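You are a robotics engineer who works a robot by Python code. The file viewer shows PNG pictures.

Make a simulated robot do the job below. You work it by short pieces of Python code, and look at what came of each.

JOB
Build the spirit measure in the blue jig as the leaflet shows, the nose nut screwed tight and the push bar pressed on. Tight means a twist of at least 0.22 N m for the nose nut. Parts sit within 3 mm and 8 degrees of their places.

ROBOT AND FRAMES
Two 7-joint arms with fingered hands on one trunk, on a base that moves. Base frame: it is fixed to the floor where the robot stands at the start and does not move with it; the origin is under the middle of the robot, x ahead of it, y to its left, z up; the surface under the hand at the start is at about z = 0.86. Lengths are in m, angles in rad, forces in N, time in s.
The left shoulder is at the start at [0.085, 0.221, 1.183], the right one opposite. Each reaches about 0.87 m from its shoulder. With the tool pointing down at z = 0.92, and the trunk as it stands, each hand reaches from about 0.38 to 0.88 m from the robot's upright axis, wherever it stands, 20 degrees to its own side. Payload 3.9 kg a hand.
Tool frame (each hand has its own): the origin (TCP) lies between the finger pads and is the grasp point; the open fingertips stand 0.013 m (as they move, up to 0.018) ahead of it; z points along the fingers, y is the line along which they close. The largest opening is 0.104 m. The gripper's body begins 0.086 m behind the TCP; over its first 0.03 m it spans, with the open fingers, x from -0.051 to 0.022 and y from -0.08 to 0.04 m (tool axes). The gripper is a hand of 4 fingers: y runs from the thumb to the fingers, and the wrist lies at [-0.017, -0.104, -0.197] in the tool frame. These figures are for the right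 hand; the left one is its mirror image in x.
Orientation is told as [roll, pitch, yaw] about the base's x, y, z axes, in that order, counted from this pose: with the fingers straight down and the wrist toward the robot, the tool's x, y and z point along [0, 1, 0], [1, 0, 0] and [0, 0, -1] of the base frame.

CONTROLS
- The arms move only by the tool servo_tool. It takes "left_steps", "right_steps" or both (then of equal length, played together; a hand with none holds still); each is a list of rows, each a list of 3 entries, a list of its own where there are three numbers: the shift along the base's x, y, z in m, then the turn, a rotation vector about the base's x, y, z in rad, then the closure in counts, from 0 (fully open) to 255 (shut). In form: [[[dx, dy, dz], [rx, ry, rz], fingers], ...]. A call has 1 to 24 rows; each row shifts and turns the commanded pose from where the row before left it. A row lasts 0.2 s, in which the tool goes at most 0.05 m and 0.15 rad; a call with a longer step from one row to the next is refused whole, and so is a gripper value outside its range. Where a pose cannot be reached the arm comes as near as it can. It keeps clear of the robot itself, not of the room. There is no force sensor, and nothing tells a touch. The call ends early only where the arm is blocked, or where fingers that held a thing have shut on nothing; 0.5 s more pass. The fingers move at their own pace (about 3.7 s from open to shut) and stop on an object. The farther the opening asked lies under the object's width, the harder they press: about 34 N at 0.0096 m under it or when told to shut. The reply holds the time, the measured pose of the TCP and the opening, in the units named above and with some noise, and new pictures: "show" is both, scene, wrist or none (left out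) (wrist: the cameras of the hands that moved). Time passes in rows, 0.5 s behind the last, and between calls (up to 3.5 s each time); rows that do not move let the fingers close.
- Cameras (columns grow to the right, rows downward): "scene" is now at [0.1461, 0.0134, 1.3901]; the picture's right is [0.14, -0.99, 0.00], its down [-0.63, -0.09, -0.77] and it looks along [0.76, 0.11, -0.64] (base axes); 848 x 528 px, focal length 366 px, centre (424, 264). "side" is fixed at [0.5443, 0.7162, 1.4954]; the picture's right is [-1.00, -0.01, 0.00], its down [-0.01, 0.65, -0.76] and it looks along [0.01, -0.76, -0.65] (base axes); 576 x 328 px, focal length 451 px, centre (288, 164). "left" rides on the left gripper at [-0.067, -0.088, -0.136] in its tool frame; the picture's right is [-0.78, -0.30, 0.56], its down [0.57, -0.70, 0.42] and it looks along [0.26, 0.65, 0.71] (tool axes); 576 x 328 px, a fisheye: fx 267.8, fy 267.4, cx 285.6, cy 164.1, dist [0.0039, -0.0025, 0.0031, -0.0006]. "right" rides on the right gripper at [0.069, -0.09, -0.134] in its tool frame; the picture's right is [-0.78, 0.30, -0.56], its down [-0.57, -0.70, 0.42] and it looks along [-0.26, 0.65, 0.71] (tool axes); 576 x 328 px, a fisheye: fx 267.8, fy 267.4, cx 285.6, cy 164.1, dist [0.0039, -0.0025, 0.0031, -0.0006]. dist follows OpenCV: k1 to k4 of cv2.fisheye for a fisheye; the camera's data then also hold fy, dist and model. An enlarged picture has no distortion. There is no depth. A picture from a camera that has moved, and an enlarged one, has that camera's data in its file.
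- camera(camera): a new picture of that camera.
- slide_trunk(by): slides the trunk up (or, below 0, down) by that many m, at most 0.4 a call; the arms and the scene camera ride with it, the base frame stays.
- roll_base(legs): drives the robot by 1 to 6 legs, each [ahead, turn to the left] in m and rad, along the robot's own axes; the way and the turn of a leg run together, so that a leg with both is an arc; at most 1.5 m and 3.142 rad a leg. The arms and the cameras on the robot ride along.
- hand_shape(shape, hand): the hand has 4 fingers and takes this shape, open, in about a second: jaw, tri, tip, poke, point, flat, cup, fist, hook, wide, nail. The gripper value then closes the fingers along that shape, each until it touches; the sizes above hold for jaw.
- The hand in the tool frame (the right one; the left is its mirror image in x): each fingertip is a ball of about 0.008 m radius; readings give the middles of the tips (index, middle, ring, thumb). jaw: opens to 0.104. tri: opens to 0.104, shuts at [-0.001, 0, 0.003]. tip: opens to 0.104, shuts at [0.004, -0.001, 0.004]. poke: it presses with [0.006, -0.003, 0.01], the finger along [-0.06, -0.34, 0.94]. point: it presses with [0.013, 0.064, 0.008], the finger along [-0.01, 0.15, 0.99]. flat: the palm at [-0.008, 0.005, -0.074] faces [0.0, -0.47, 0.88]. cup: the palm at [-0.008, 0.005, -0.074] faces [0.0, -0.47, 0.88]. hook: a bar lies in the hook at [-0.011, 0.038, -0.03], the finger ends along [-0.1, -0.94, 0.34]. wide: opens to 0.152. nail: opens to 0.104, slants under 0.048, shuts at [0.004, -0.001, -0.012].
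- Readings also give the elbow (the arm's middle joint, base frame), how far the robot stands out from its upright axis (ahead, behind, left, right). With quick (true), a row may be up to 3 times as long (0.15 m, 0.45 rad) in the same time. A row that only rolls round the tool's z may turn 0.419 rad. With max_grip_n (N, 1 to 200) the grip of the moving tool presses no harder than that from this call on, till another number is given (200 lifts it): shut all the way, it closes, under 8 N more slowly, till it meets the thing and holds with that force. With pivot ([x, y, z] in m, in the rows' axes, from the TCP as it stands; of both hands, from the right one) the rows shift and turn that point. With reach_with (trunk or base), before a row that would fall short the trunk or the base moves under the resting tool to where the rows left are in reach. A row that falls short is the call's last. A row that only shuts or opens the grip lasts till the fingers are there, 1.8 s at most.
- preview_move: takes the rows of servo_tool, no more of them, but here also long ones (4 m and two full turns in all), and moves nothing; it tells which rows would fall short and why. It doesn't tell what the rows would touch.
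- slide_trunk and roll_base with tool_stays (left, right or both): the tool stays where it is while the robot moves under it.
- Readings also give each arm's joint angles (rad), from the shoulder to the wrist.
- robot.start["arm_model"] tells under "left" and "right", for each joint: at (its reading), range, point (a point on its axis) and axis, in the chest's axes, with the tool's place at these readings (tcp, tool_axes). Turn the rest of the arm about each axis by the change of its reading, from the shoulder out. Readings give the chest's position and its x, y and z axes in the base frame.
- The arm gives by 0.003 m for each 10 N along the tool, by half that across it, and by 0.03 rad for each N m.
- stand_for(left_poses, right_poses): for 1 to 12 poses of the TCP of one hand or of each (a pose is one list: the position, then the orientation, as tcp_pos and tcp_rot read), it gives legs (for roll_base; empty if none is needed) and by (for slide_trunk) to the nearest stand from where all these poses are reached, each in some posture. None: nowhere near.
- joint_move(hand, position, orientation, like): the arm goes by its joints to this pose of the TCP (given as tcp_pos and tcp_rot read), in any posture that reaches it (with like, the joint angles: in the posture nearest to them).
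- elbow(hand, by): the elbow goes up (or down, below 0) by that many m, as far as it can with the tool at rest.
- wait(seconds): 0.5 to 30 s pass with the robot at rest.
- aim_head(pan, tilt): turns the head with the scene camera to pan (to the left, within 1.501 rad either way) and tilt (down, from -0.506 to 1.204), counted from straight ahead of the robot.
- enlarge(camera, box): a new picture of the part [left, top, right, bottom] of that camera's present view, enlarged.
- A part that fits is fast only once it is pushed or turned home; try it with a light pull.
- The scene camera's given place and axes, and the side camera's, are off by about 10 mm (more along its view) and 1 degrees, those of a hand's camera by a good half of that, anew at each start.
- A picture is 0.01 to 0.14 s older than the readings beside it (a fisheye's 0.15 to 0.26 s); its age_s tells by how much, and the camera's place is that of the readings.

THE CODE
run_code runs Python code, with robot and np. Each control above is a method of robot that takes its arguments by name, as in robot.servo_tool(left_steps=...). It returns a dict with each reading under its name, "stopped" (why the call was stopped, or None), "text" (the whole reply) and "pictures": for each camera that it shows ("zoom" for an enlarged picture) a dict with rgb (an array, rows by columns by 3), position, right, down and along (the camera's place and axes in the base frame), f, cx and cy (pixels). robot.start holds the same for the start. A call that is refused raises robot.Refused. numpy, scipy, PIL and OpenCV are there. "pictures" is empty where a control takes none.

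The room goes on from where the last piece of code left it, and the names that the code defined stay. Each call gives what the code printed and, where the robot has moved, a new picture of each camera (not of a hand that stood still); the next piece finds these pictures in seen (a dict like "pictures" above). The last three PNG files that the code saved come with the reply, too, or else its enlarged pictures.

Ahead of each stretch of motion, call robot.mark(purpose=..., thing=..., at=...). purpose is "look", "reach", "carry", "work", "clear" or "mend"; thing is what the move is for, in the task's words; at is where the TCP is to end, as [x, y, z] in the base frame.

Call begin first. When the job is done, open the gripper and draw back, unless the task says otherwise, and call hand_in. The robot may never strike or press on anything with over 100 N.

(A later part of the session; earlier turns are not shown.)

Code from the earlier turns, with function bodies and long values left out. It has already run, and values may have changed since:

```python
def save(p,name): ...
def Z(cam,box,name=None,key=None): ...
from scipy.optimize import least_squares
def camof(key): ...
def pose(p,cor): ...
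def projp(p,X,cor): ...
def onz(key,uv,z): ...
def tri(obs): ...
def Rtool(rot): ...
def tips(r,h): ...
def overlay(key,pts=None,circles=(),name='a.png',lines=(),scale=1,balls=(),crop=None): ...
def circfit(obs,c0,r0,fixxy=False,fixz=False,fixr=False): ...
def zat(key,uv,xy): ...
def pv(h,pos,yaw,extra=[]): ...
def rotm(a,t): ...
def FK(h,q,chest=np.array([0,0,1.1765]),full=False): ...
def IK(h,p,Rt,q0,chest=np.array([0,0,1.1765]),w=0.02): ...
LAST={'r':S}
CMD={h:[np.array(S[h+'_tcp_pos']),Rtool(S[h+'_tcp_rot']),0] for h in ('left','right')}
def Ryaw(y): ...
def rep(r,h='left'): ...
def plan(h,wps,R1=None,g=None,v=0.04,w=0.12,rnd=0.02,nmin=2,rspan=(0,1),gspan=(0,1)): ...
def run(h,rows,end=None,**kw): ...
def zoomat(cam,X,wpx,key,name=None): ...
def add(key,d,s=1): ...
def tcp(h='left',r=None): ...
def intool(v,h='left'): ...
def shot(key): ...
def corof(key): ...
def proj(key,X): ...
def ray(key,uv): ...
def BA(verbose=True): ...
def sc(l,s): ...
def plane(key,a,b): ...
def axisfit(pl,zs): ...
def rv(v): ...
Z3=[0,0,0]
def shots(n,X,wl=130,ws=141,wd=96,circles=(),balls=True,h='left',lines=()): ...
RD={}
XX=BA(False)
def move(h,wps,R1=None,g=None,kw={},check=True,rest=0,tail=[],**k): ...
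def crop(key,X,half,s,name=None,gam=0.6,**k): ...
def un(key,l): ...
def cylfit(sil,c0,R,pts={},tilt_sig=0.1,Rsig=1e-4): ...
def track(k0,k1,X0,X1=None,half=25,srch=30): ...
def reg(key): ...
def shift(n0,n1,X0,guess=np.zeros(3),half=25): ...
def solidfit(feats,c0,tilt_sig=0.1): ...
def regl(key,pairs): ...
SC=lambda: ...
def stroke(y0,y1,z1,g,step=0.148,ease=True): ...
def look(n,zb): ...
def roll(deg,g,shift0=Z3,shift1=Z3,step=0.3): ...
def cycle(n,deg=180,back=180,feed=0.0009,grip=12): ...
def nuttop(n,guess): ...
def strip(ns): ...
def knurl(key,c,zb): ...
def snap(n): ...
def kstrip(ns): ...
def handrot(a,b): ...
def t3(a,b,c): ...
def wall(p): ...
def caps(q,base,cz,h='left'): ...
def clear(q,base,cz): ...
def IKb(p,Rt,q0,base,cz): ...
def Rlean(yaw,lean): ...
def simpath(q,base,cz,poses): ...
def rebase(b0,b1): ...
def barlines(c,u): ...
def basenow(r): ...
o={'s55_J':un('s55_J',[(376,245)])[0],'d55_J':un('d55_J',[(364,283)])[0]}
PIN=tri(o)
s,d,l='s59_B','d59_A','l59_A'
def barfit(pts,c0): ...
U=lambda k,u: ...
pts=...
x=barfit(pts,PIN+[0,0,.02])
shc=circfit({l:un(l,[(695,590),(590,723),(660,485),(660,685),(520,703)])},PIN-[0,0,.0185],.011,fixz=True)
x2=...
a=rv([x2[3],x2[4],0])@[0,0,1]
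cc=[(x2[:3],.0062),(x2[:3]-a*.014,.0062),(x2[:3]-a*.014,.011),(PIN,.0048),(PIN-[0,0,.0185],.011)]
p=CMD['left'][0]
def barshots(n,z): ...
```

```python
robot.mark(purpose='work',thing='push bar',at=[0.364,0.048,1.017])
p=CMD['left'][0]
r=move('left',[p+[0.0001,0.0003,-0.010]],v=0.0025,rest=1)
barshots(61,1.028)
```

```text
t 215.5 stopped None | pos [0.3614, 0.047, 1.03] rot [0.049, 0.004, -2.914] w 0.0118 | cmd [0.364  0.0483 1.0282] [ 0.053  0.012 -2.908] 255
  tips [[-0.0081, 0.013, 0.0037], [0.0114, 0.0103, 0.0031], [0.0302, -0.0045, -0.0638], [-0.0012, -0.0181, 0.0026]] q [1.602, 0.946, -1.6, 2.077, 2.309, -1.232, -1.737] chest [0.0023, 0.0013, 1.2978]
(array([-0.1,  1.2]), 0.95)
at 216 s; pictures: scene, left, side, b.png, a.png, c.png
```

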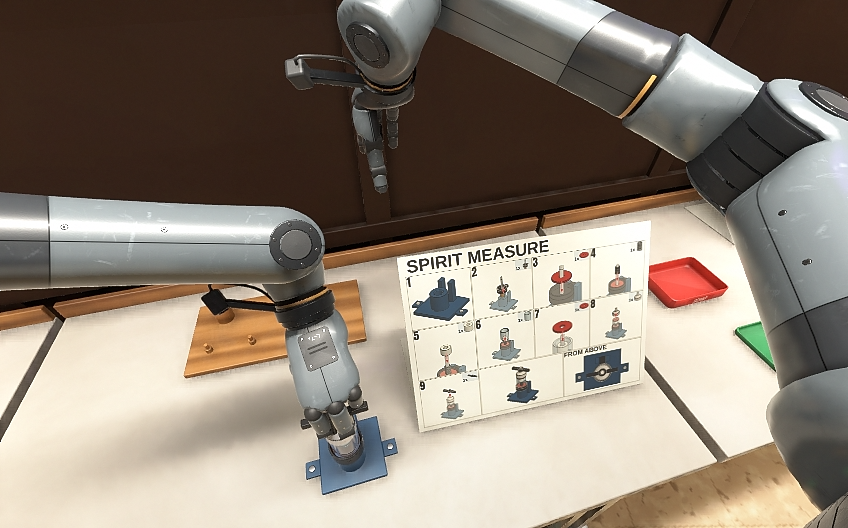

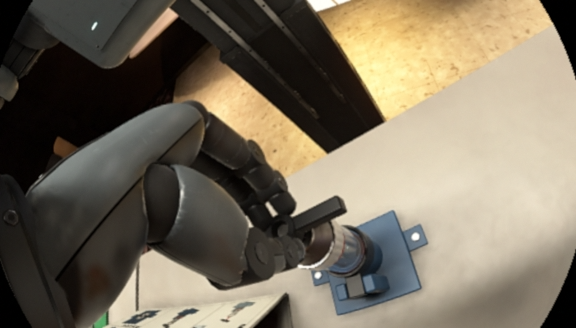

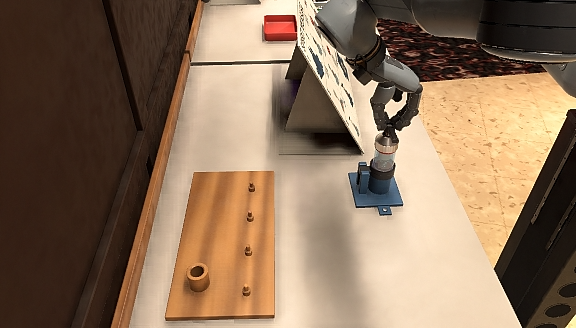

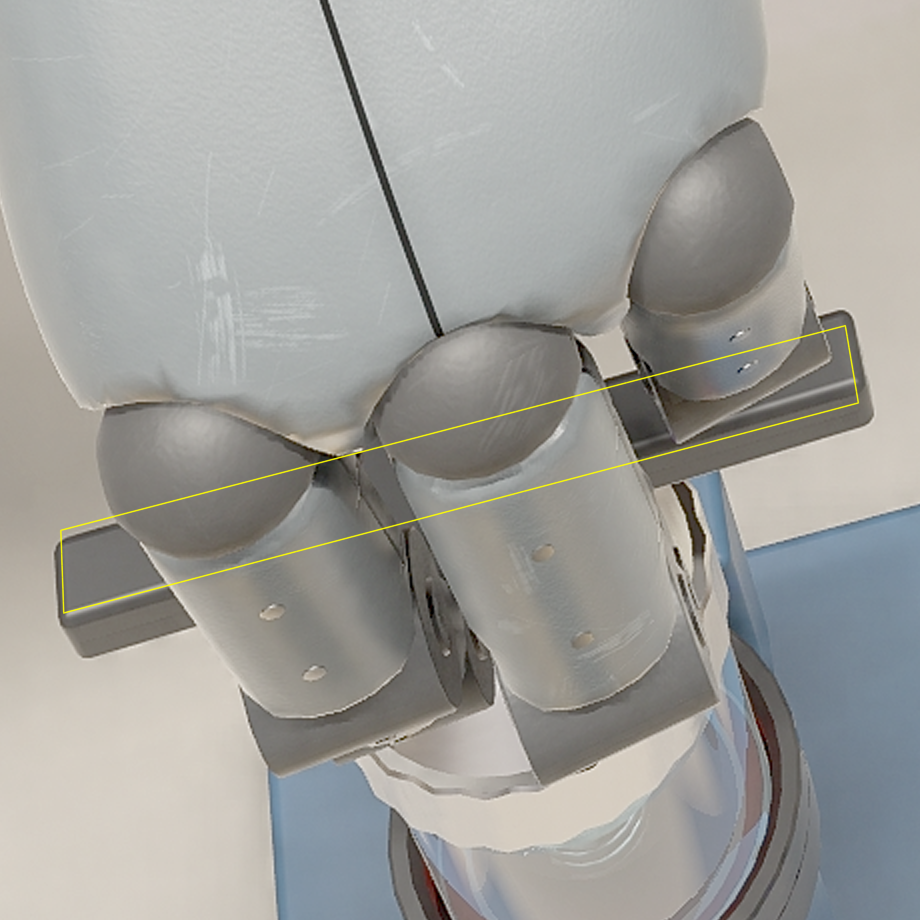

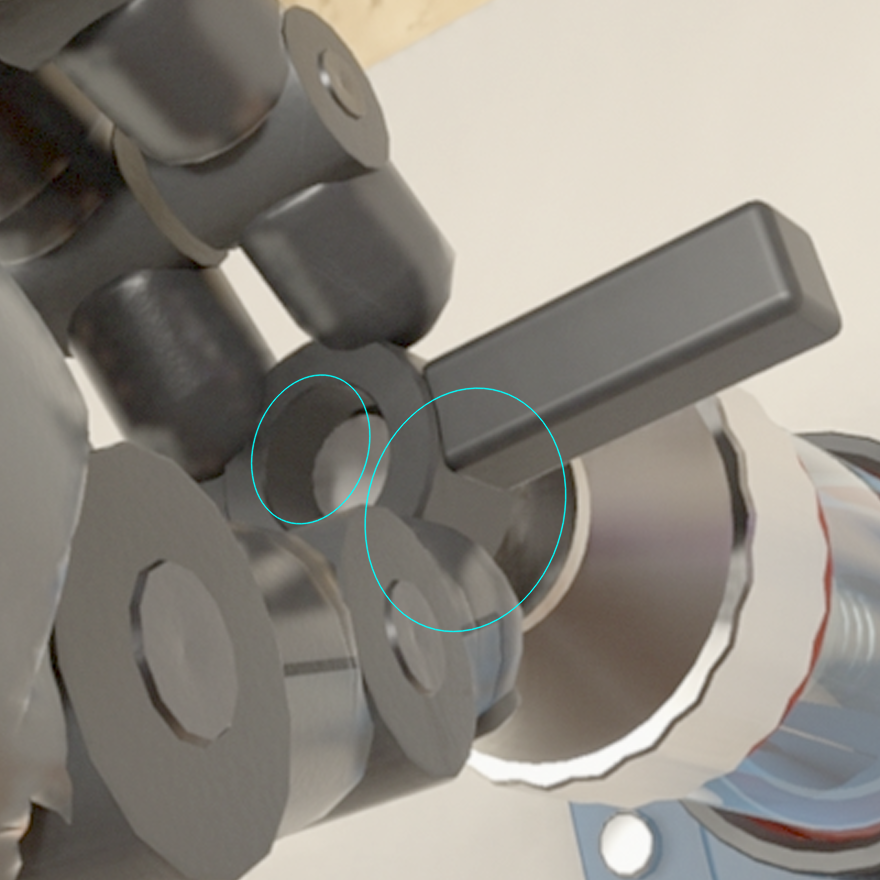

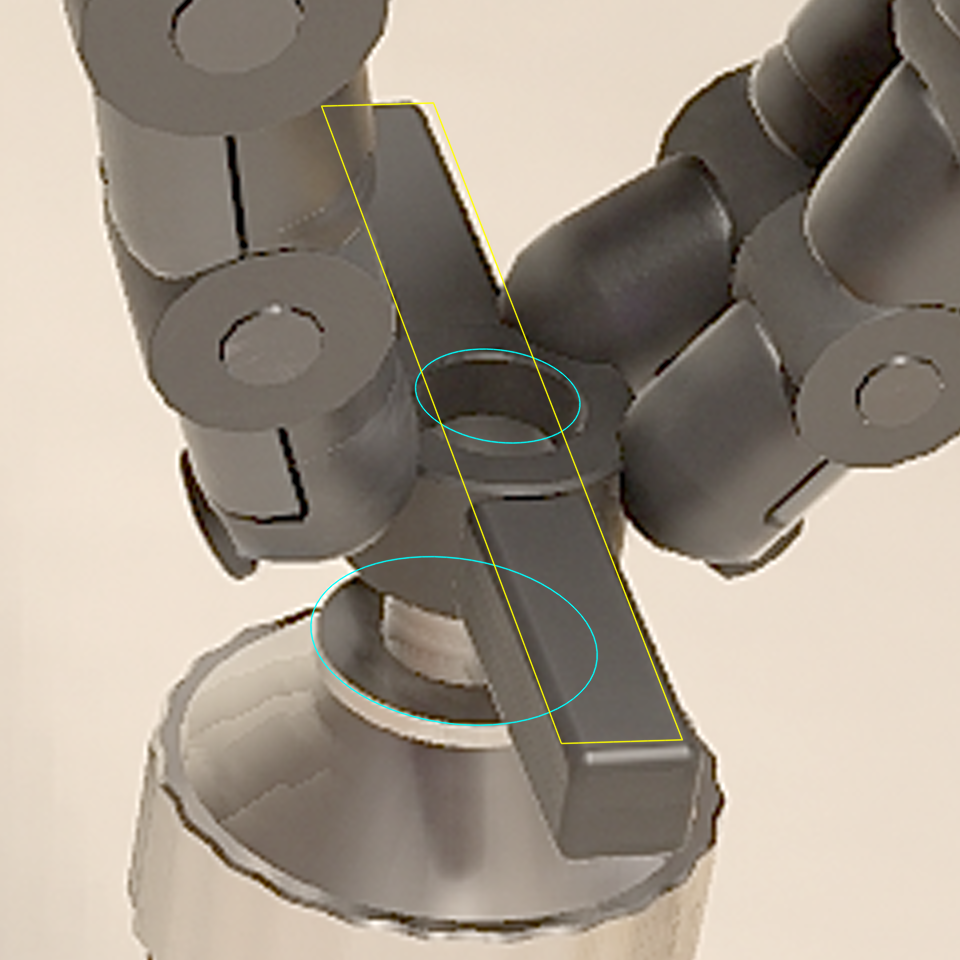

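```python
import inspect
print(CMD['left'])
barshots(62,1.0268)
```

```text
[array([0.364 , 0.0483, 1.0282]), array([[ 0.2301, -0.9729,  0.0238],
       [-0.9717, -0.231 , -0.0488],
       [ 0.0529, -0.0119, -0.9985]]), 255]
(array([-0.1,  1.2]), 0.95)
at 216 s; pictures: b.png, a.png, c.png
```

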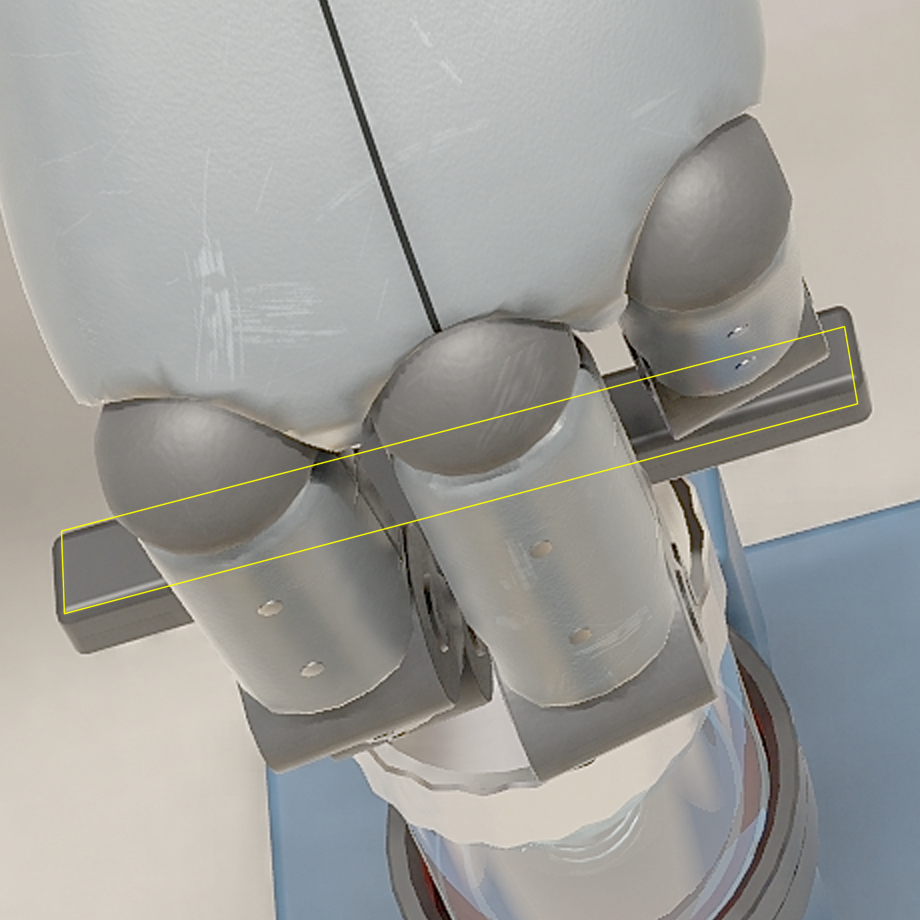

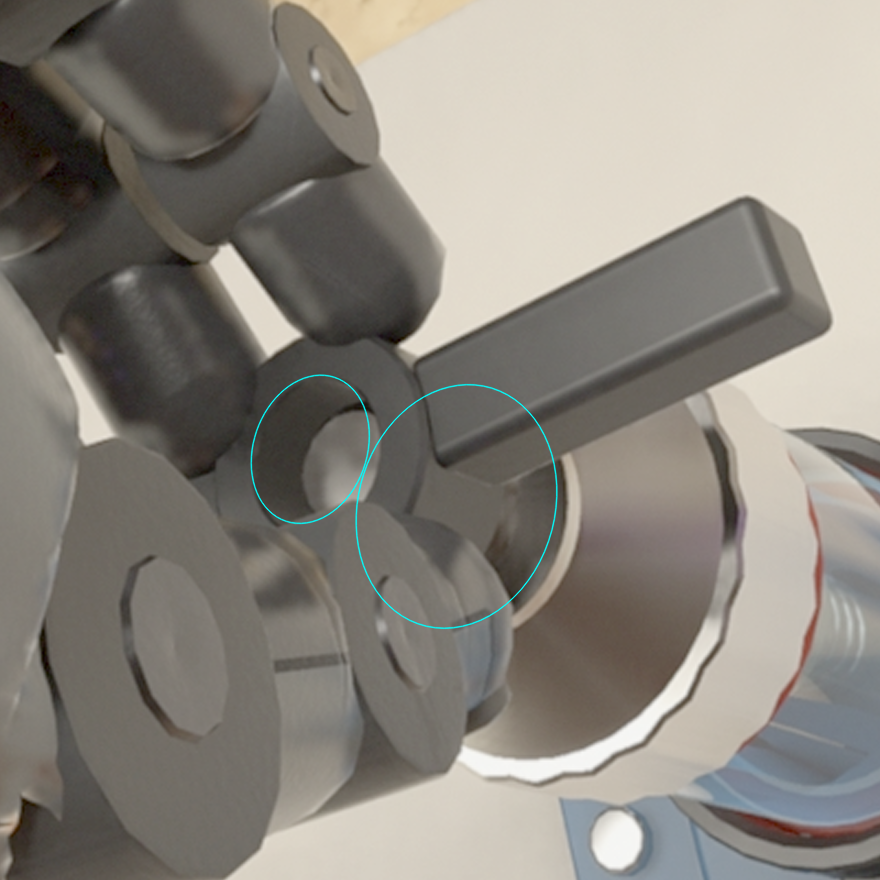

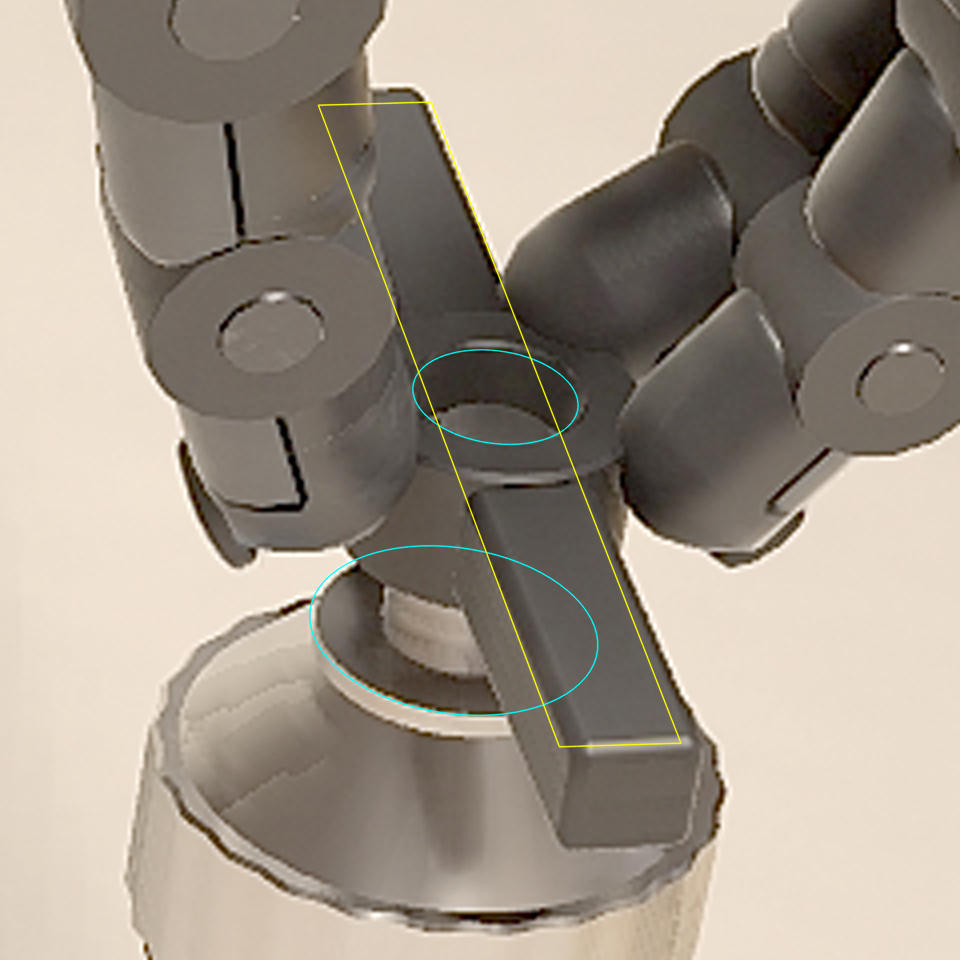

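```python
p=CMD['left'][0].copy()
robot.mark(purpose='work',thing='push bar',at=[float(p[0]),float(p[1]),float(p[2]-0.011)])
r=move('left',[p-[0,0,0.011]],v=0.012,rest=2,kw=dict(max_grip_n=22))
barshots(63,1.017)
```

```text
t 216.7 stopped None | pos [0.3611, 0.0462, 1.0188] rot [0.048, 0.007, -2.916] w 0.0117 | cmd [0.364  0.0483 1.0172] [ 0.053  0.012 -2.908] 255
  tips [[-0.0085, 0.0121, 0.0041], [0.0114, 0.0103, 0.0031], [0.0302, -0.0045, -0.0638], [-0.0008, -0.0176, 0.0023]] q [1.585, 0.935, -1.611, 2.07, 2.288, -1.22, -1.74] chest [0.0009, 0.0007, 1.297]
(array([0. , 1.2]), 0.95)
at 217 s; pictures: scene, left, side, b.png, a.png, c.png
```

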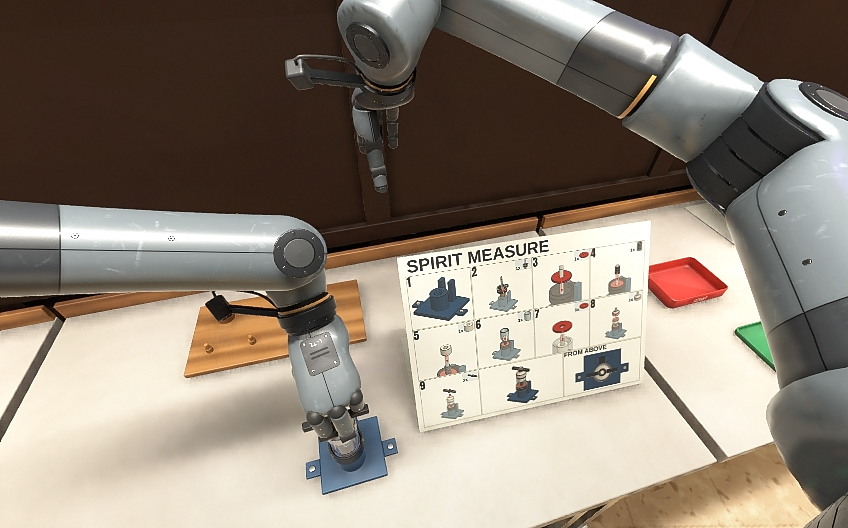

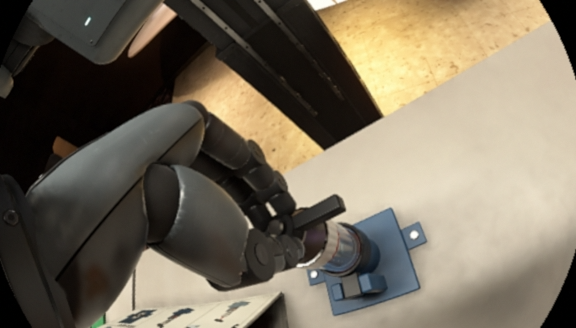

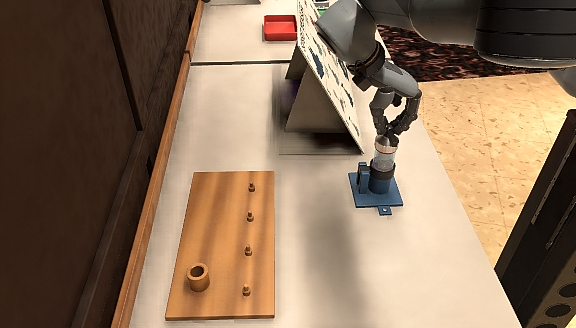

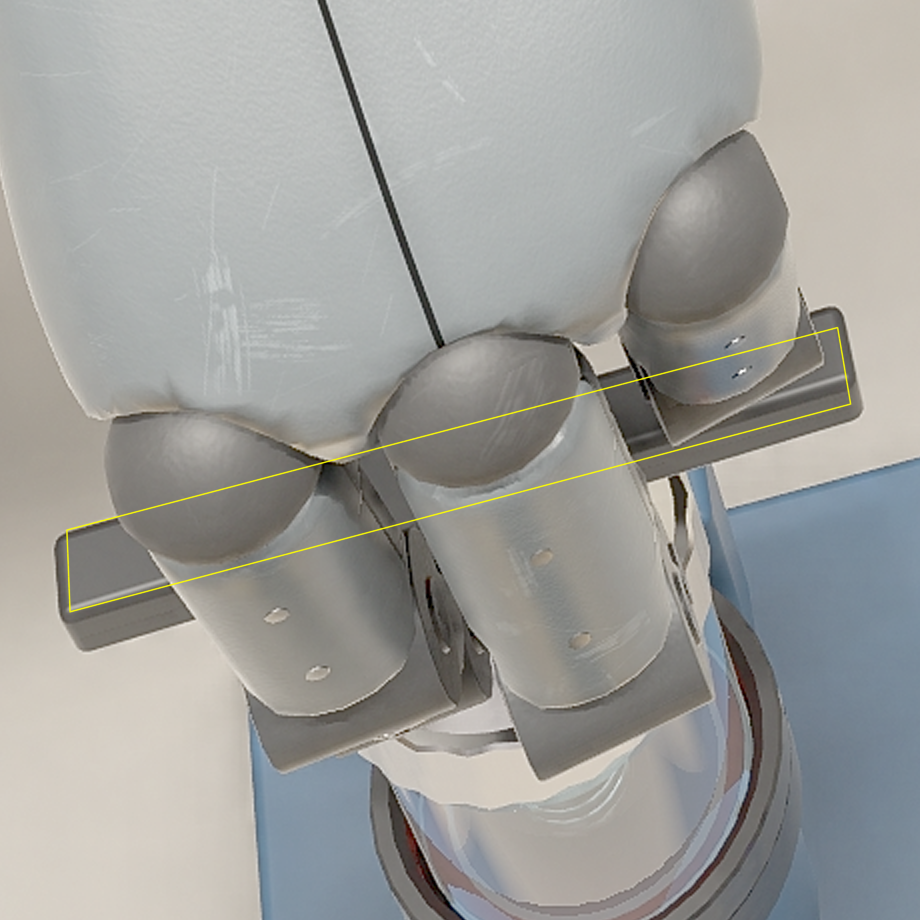

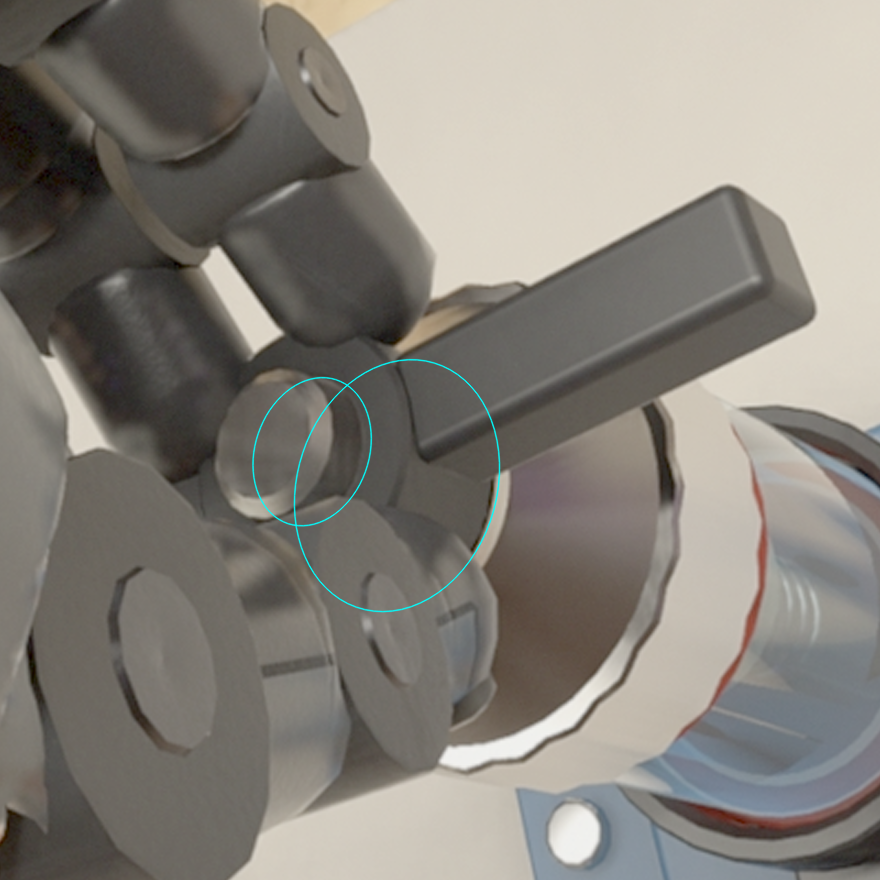

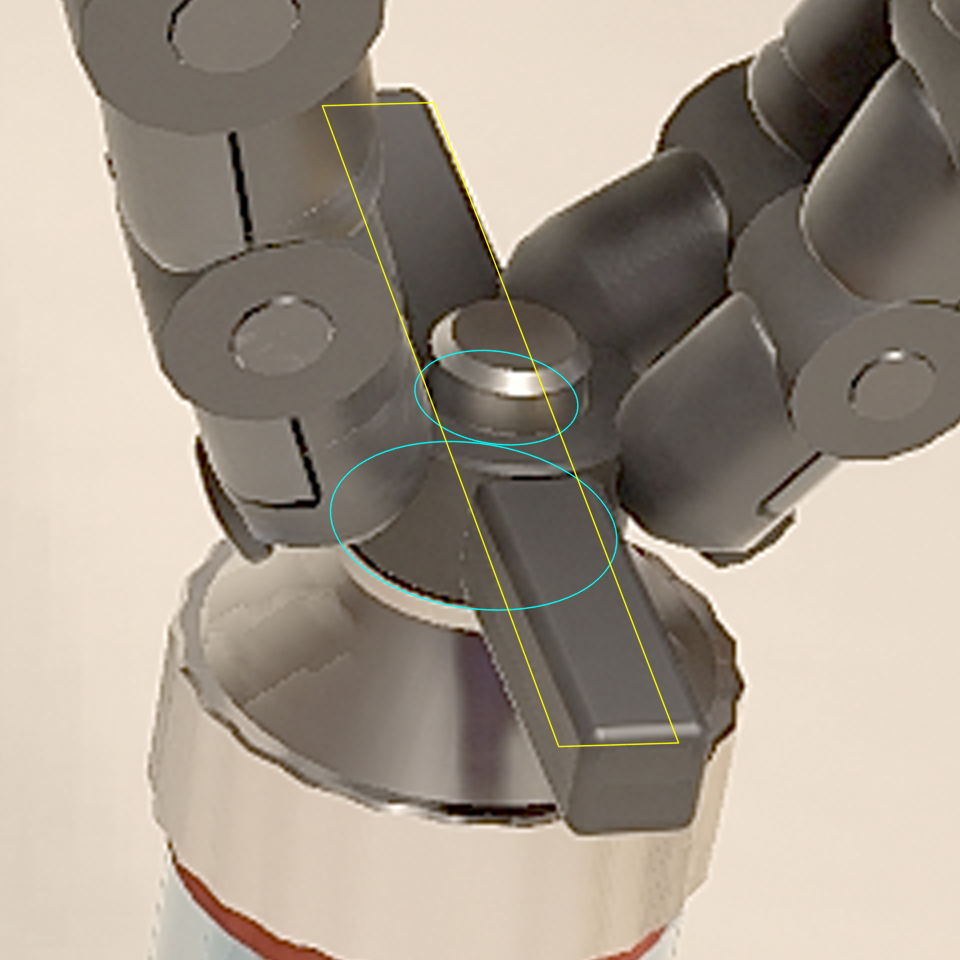

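```python
p=CMD['left'][0].copy()
robot.mark(purpose='work',thing='push bar',at=[float(p[0]),float(p[1]),float(p[2]-0.001)])
r=move('left',[p-[0,0,0.007]],v=0.01,rest=2,kw=dict(max_grip_n=30))
barshots(64,1.017)
```

```text
t 217.6 stopped None | pos [0.3614, 0.0461, 1.0177] rot [0.053, 0.009, -2.911] w 0.0102 | cmd [0.364  0.0483 1.0102] [ 0.053  0.012 -2.908] 255
  tips [[-0.0084, 0.0124, 0.0033], [0.0114, 0.0103, 0.0031], [0.0302, -0.0045, -0.0638], [-0.0008, -0.0176, 0.0023]] q [1.578, 0.934, -1.609, 2.07, 2.283, -1.218, -1.742] chest [0.0008, -0.0009, 1.2971]
(array([0., 1.]), 0.95)
at 218 s; pictures: scene, side, b.png, a.png, c.png
```

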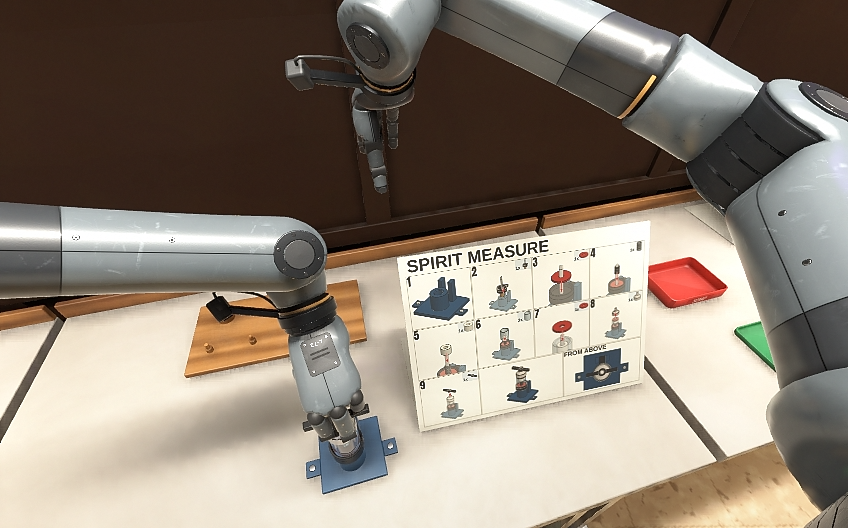

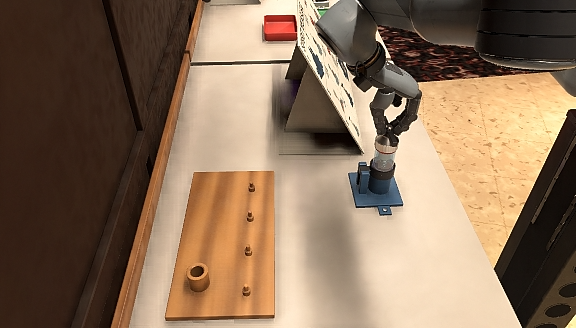

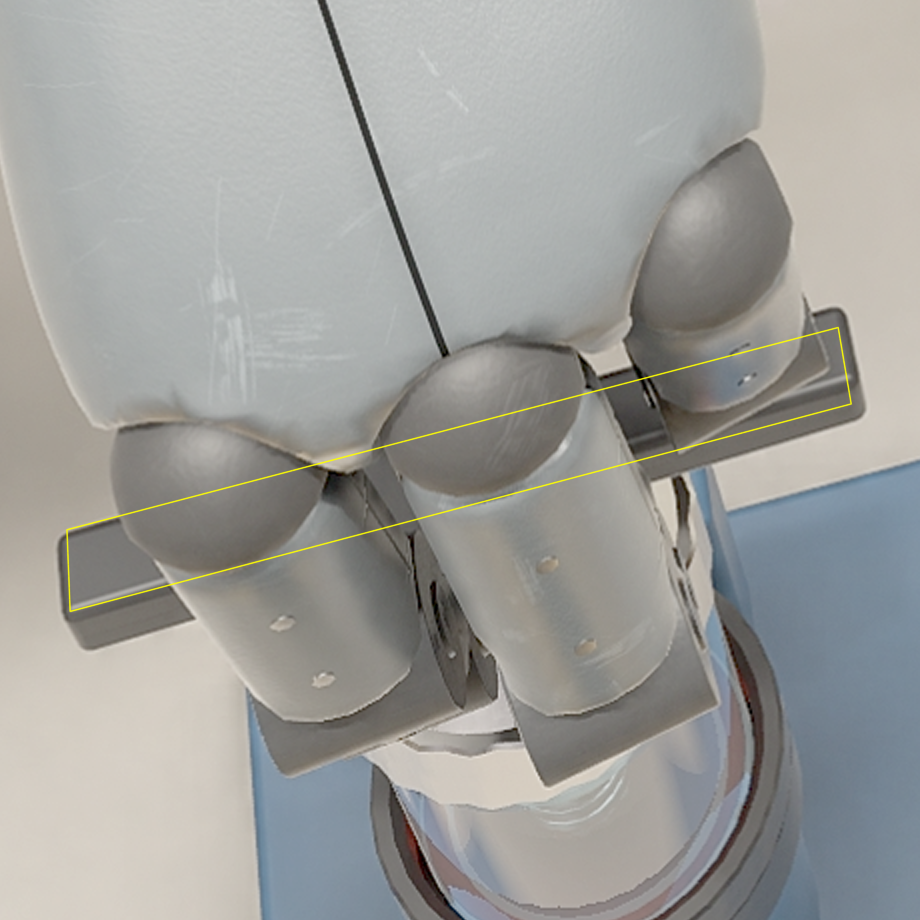

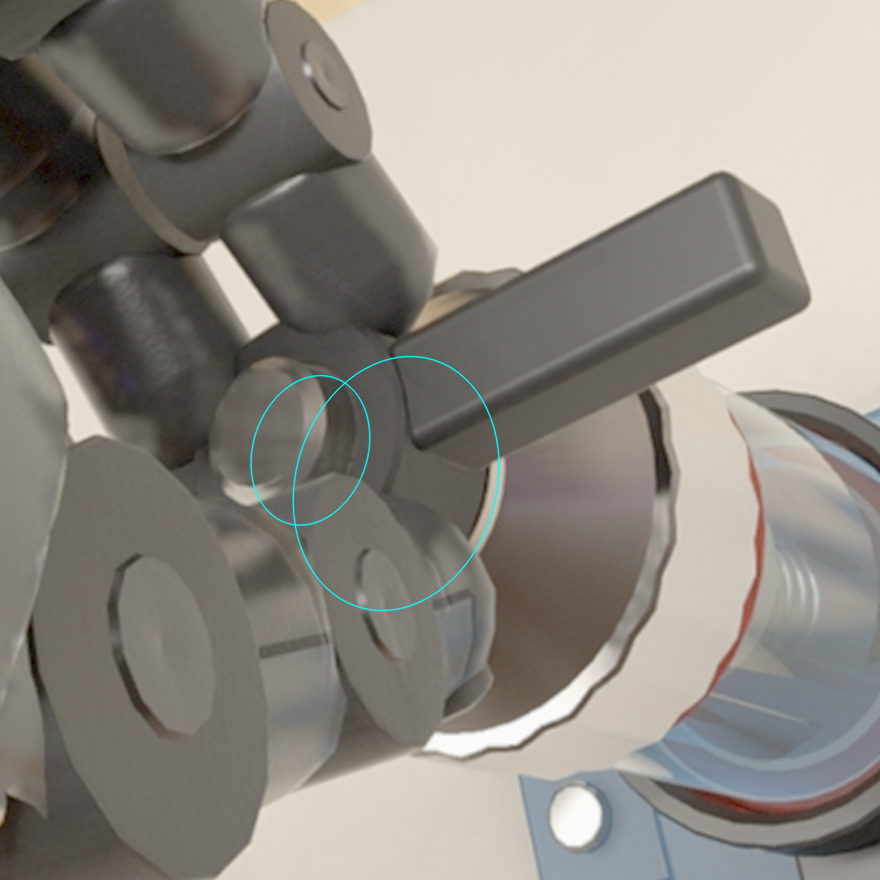

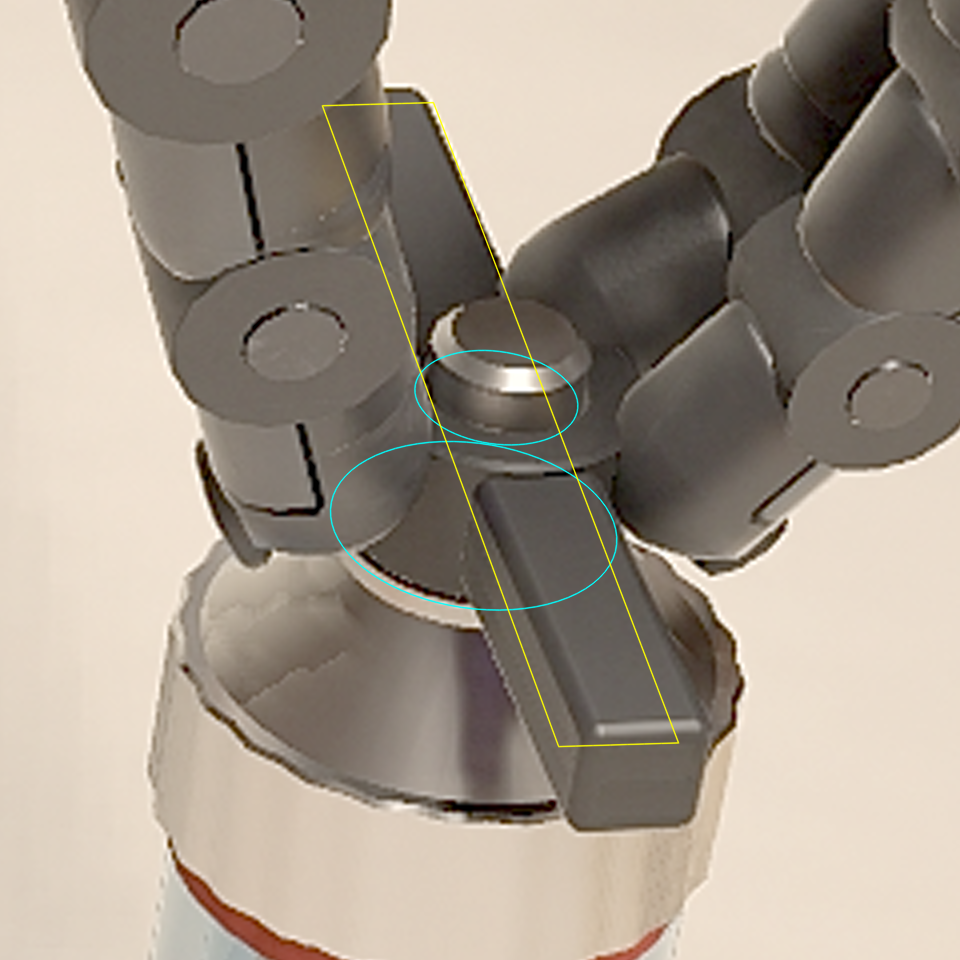

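```python
Xm=np.array([PIN[0],PIN[1],0.965])
zoomat('side',Xm,110,'d64_W')
p=CMD['left'][0].copy();q=p.copy();q[2]=1.0222
robot.mark(purpose='work',thing='push bar',at=[float(x) for x in q])
r=move('left',[q],v=0.014,rest=2,kw=dict(max_grip_n=14))
barshots(65,1.017)
zoomat('side',Xm,110,'d65_W')
crop('d64_W',Xm,230,2,'t1.png',gam=0.6);crop('d65_W',Xm,230,2,'t2.png',gam=0.6)
from PIL import Image
A=np.array(Image.open('t1.png'));B=np.array(Image.open('t2.png'))
Image.fromarray(np.hstack([A[:,180:-180],B[:,180:-180]])).save('b.png')
Image.open('a.png').save('a.png');Image.open('c.png').save('c.png')
```

```text
t 218.8 stopped None | pos [0.362, 0.0466, 1.0226] rot [0.048, 0.005, -2.913] w 0.0096 | cmd [0.364  0.0483 1.0222] [ 0.053  0.012 -2.908] 255
  tips [[-0.0078, 0.0122, 0.0041], [0.0115, 0.0105, 0.0044], [0.0295, -0.0035, -0.064], [-0.0018, -0.0194, 0.0026]] q [1.581, 0.942, -1.599, 2.077, 2.29, -1.229, -1.733] chest [0.0027, 0.0007, 1.297]
(array([0.1, 1.3]), 0.96)
at 219 s; pictures: scene, left, side, b.png, a.png, c.png
```

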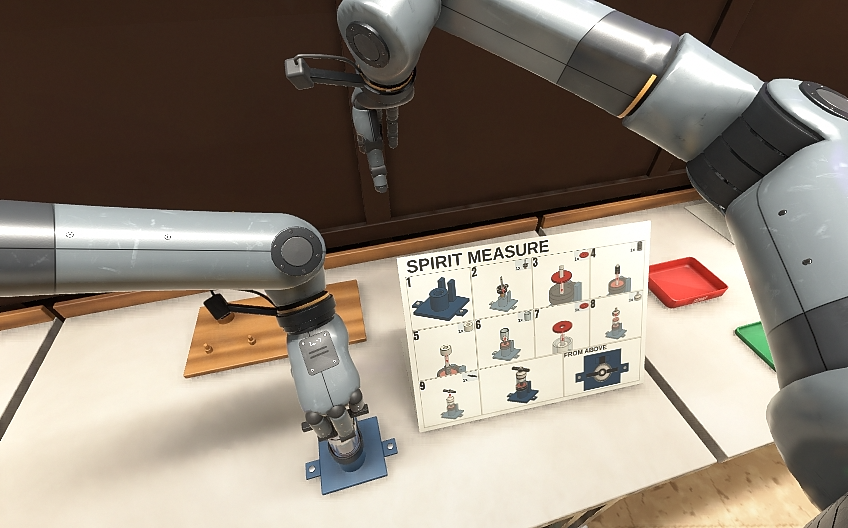

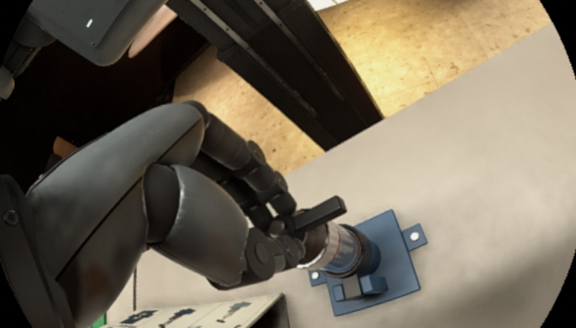

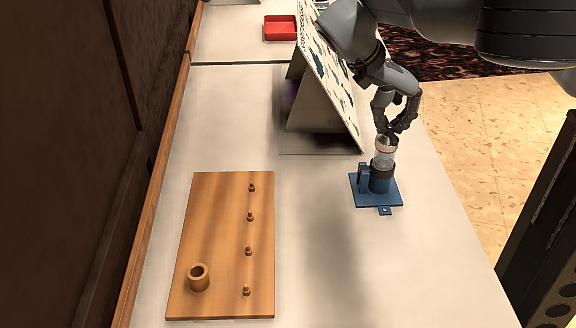

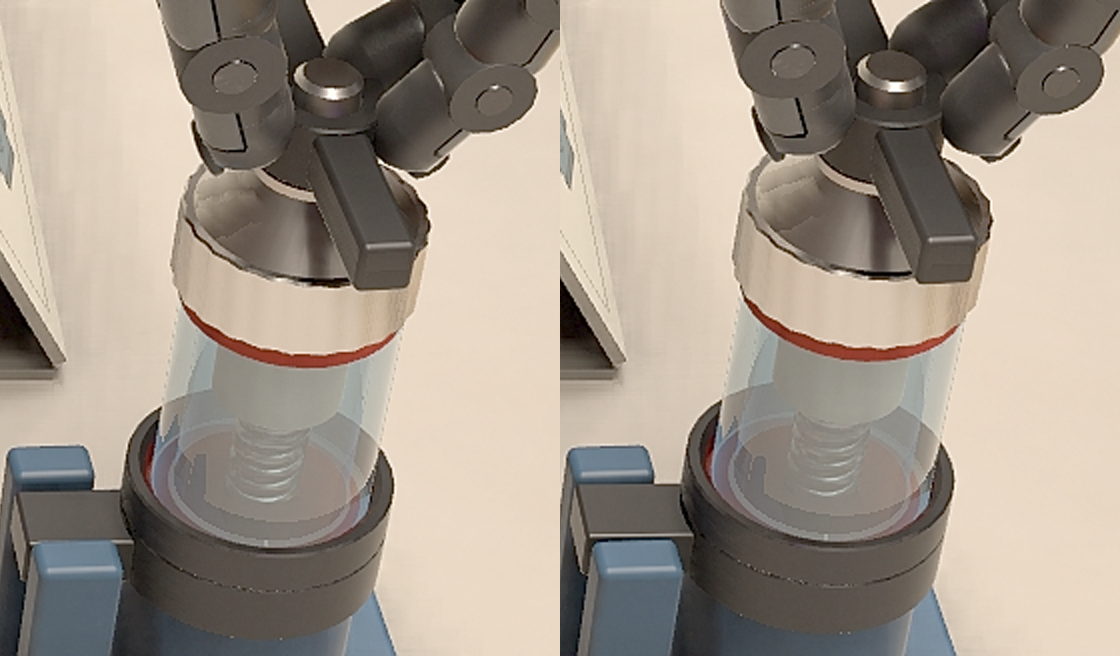

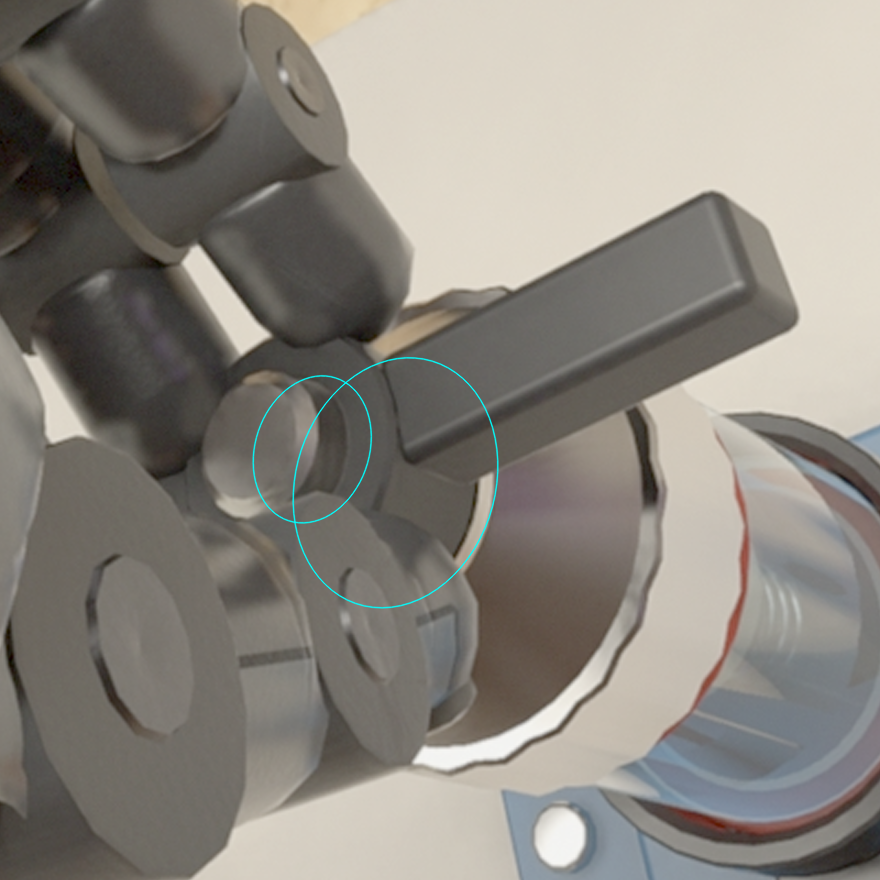

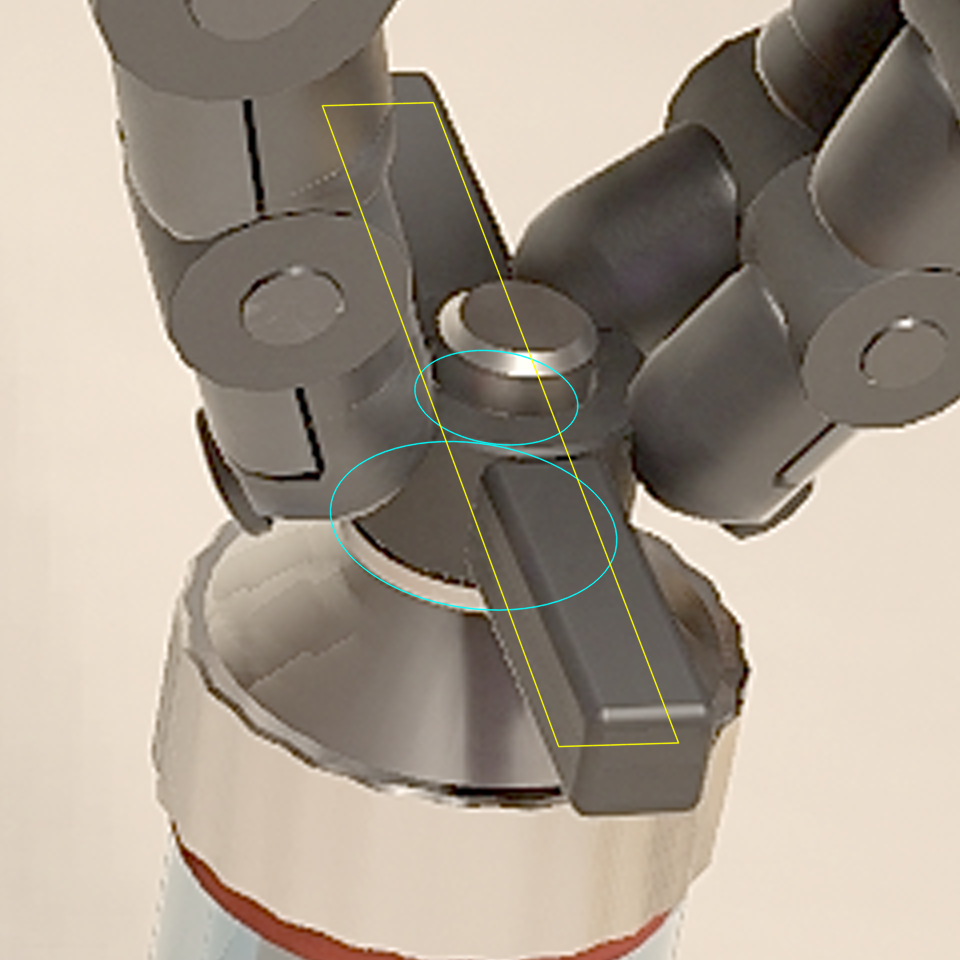

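```python
p=CMD['left'][0].copy();q=p.copy();q[2]=1.0175
robot.mark(purpose='work',thing='push bar',at=[float(x) for x in q])
r=move('left',[q],v=0.012,rest=1)
E=np.array([0.38,0.22,1.13])
robot.mark(purpose='clear',thing='push bar',at=[float(x) for x in E])
r=run('left',[[Z3,Z3,160]])
print(r['left_opening'] if 'left_opening' in r else [k for k in r if 'left' in k])
zoomat('side',Xm,110,'d66_W');crop('d66_W',Xm+[0,0,.01],260,2,'b.png',gam=0.6)
rows,end=plan('left',[q+[0,0,0.07],E],None,None,v=0.12,rnd=0.03)
print(len(rows),robot.preview_move(left_steps=rows[:24])['text'])
```

```text
t 219.8 stopped None | pos [0.3607, 0.0467, 1.0204] rot [0.049, 0.007, -2.909] w 0.011 | cmd [0.364  0.0483 1.0175] [ 0.053  0.012 -2.908] 255
  tips [[-0.0078, 0.0122, 0.0041], [0.0115, 0.0105, 0.0044], [0.0295, -0.0035, -0.064], [-0.0018, -0.0194, 0.0026]] q [1.597, 0.935, -1.621, 2.072, 2.299, -1.215, -1.745] chest [0.0023, 0.0005, 1.2968]
t 221.3 stopped None | pos [0.3613, 0.0475, 1.0169] rot [0.048, 0.006, -2.913] w 0.0381 | cmd [0.364  0.0483 1.0175] [ 0.053  0.012 -2.908] 160
  tips [[-0.0095, 0.027, 0.0037], [0.0108, 0.027, 0.0042], [0.0299, -0.0064, -0.0553], [0.0002, -0.0293, 0.0034]] q [1.595, 0.934, -1.623, 2.072, 2.295, -1.213, -1.745] chest [0.0028, 0.0004, 1.2967]
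['left_tcp_pos', 'left_tcp_rot', 'left_grip_width', 'left_shape', 'left_fingertips', 'left_joint angles', 'left_elbow', "left joints allow a turn about the tool's z of", 'trunk travel left (down, up)']
2 every row is in reach
left fingertips at the last pose, as now bent (base frame): [[0.35, 0.22, 1.125], [0.355, 0.201, 1.126], [0.391, 0.193, 1.187], [0.406, 0.225, 1.127]]
at 221 s; pictures: scene, left, side, b.png
```

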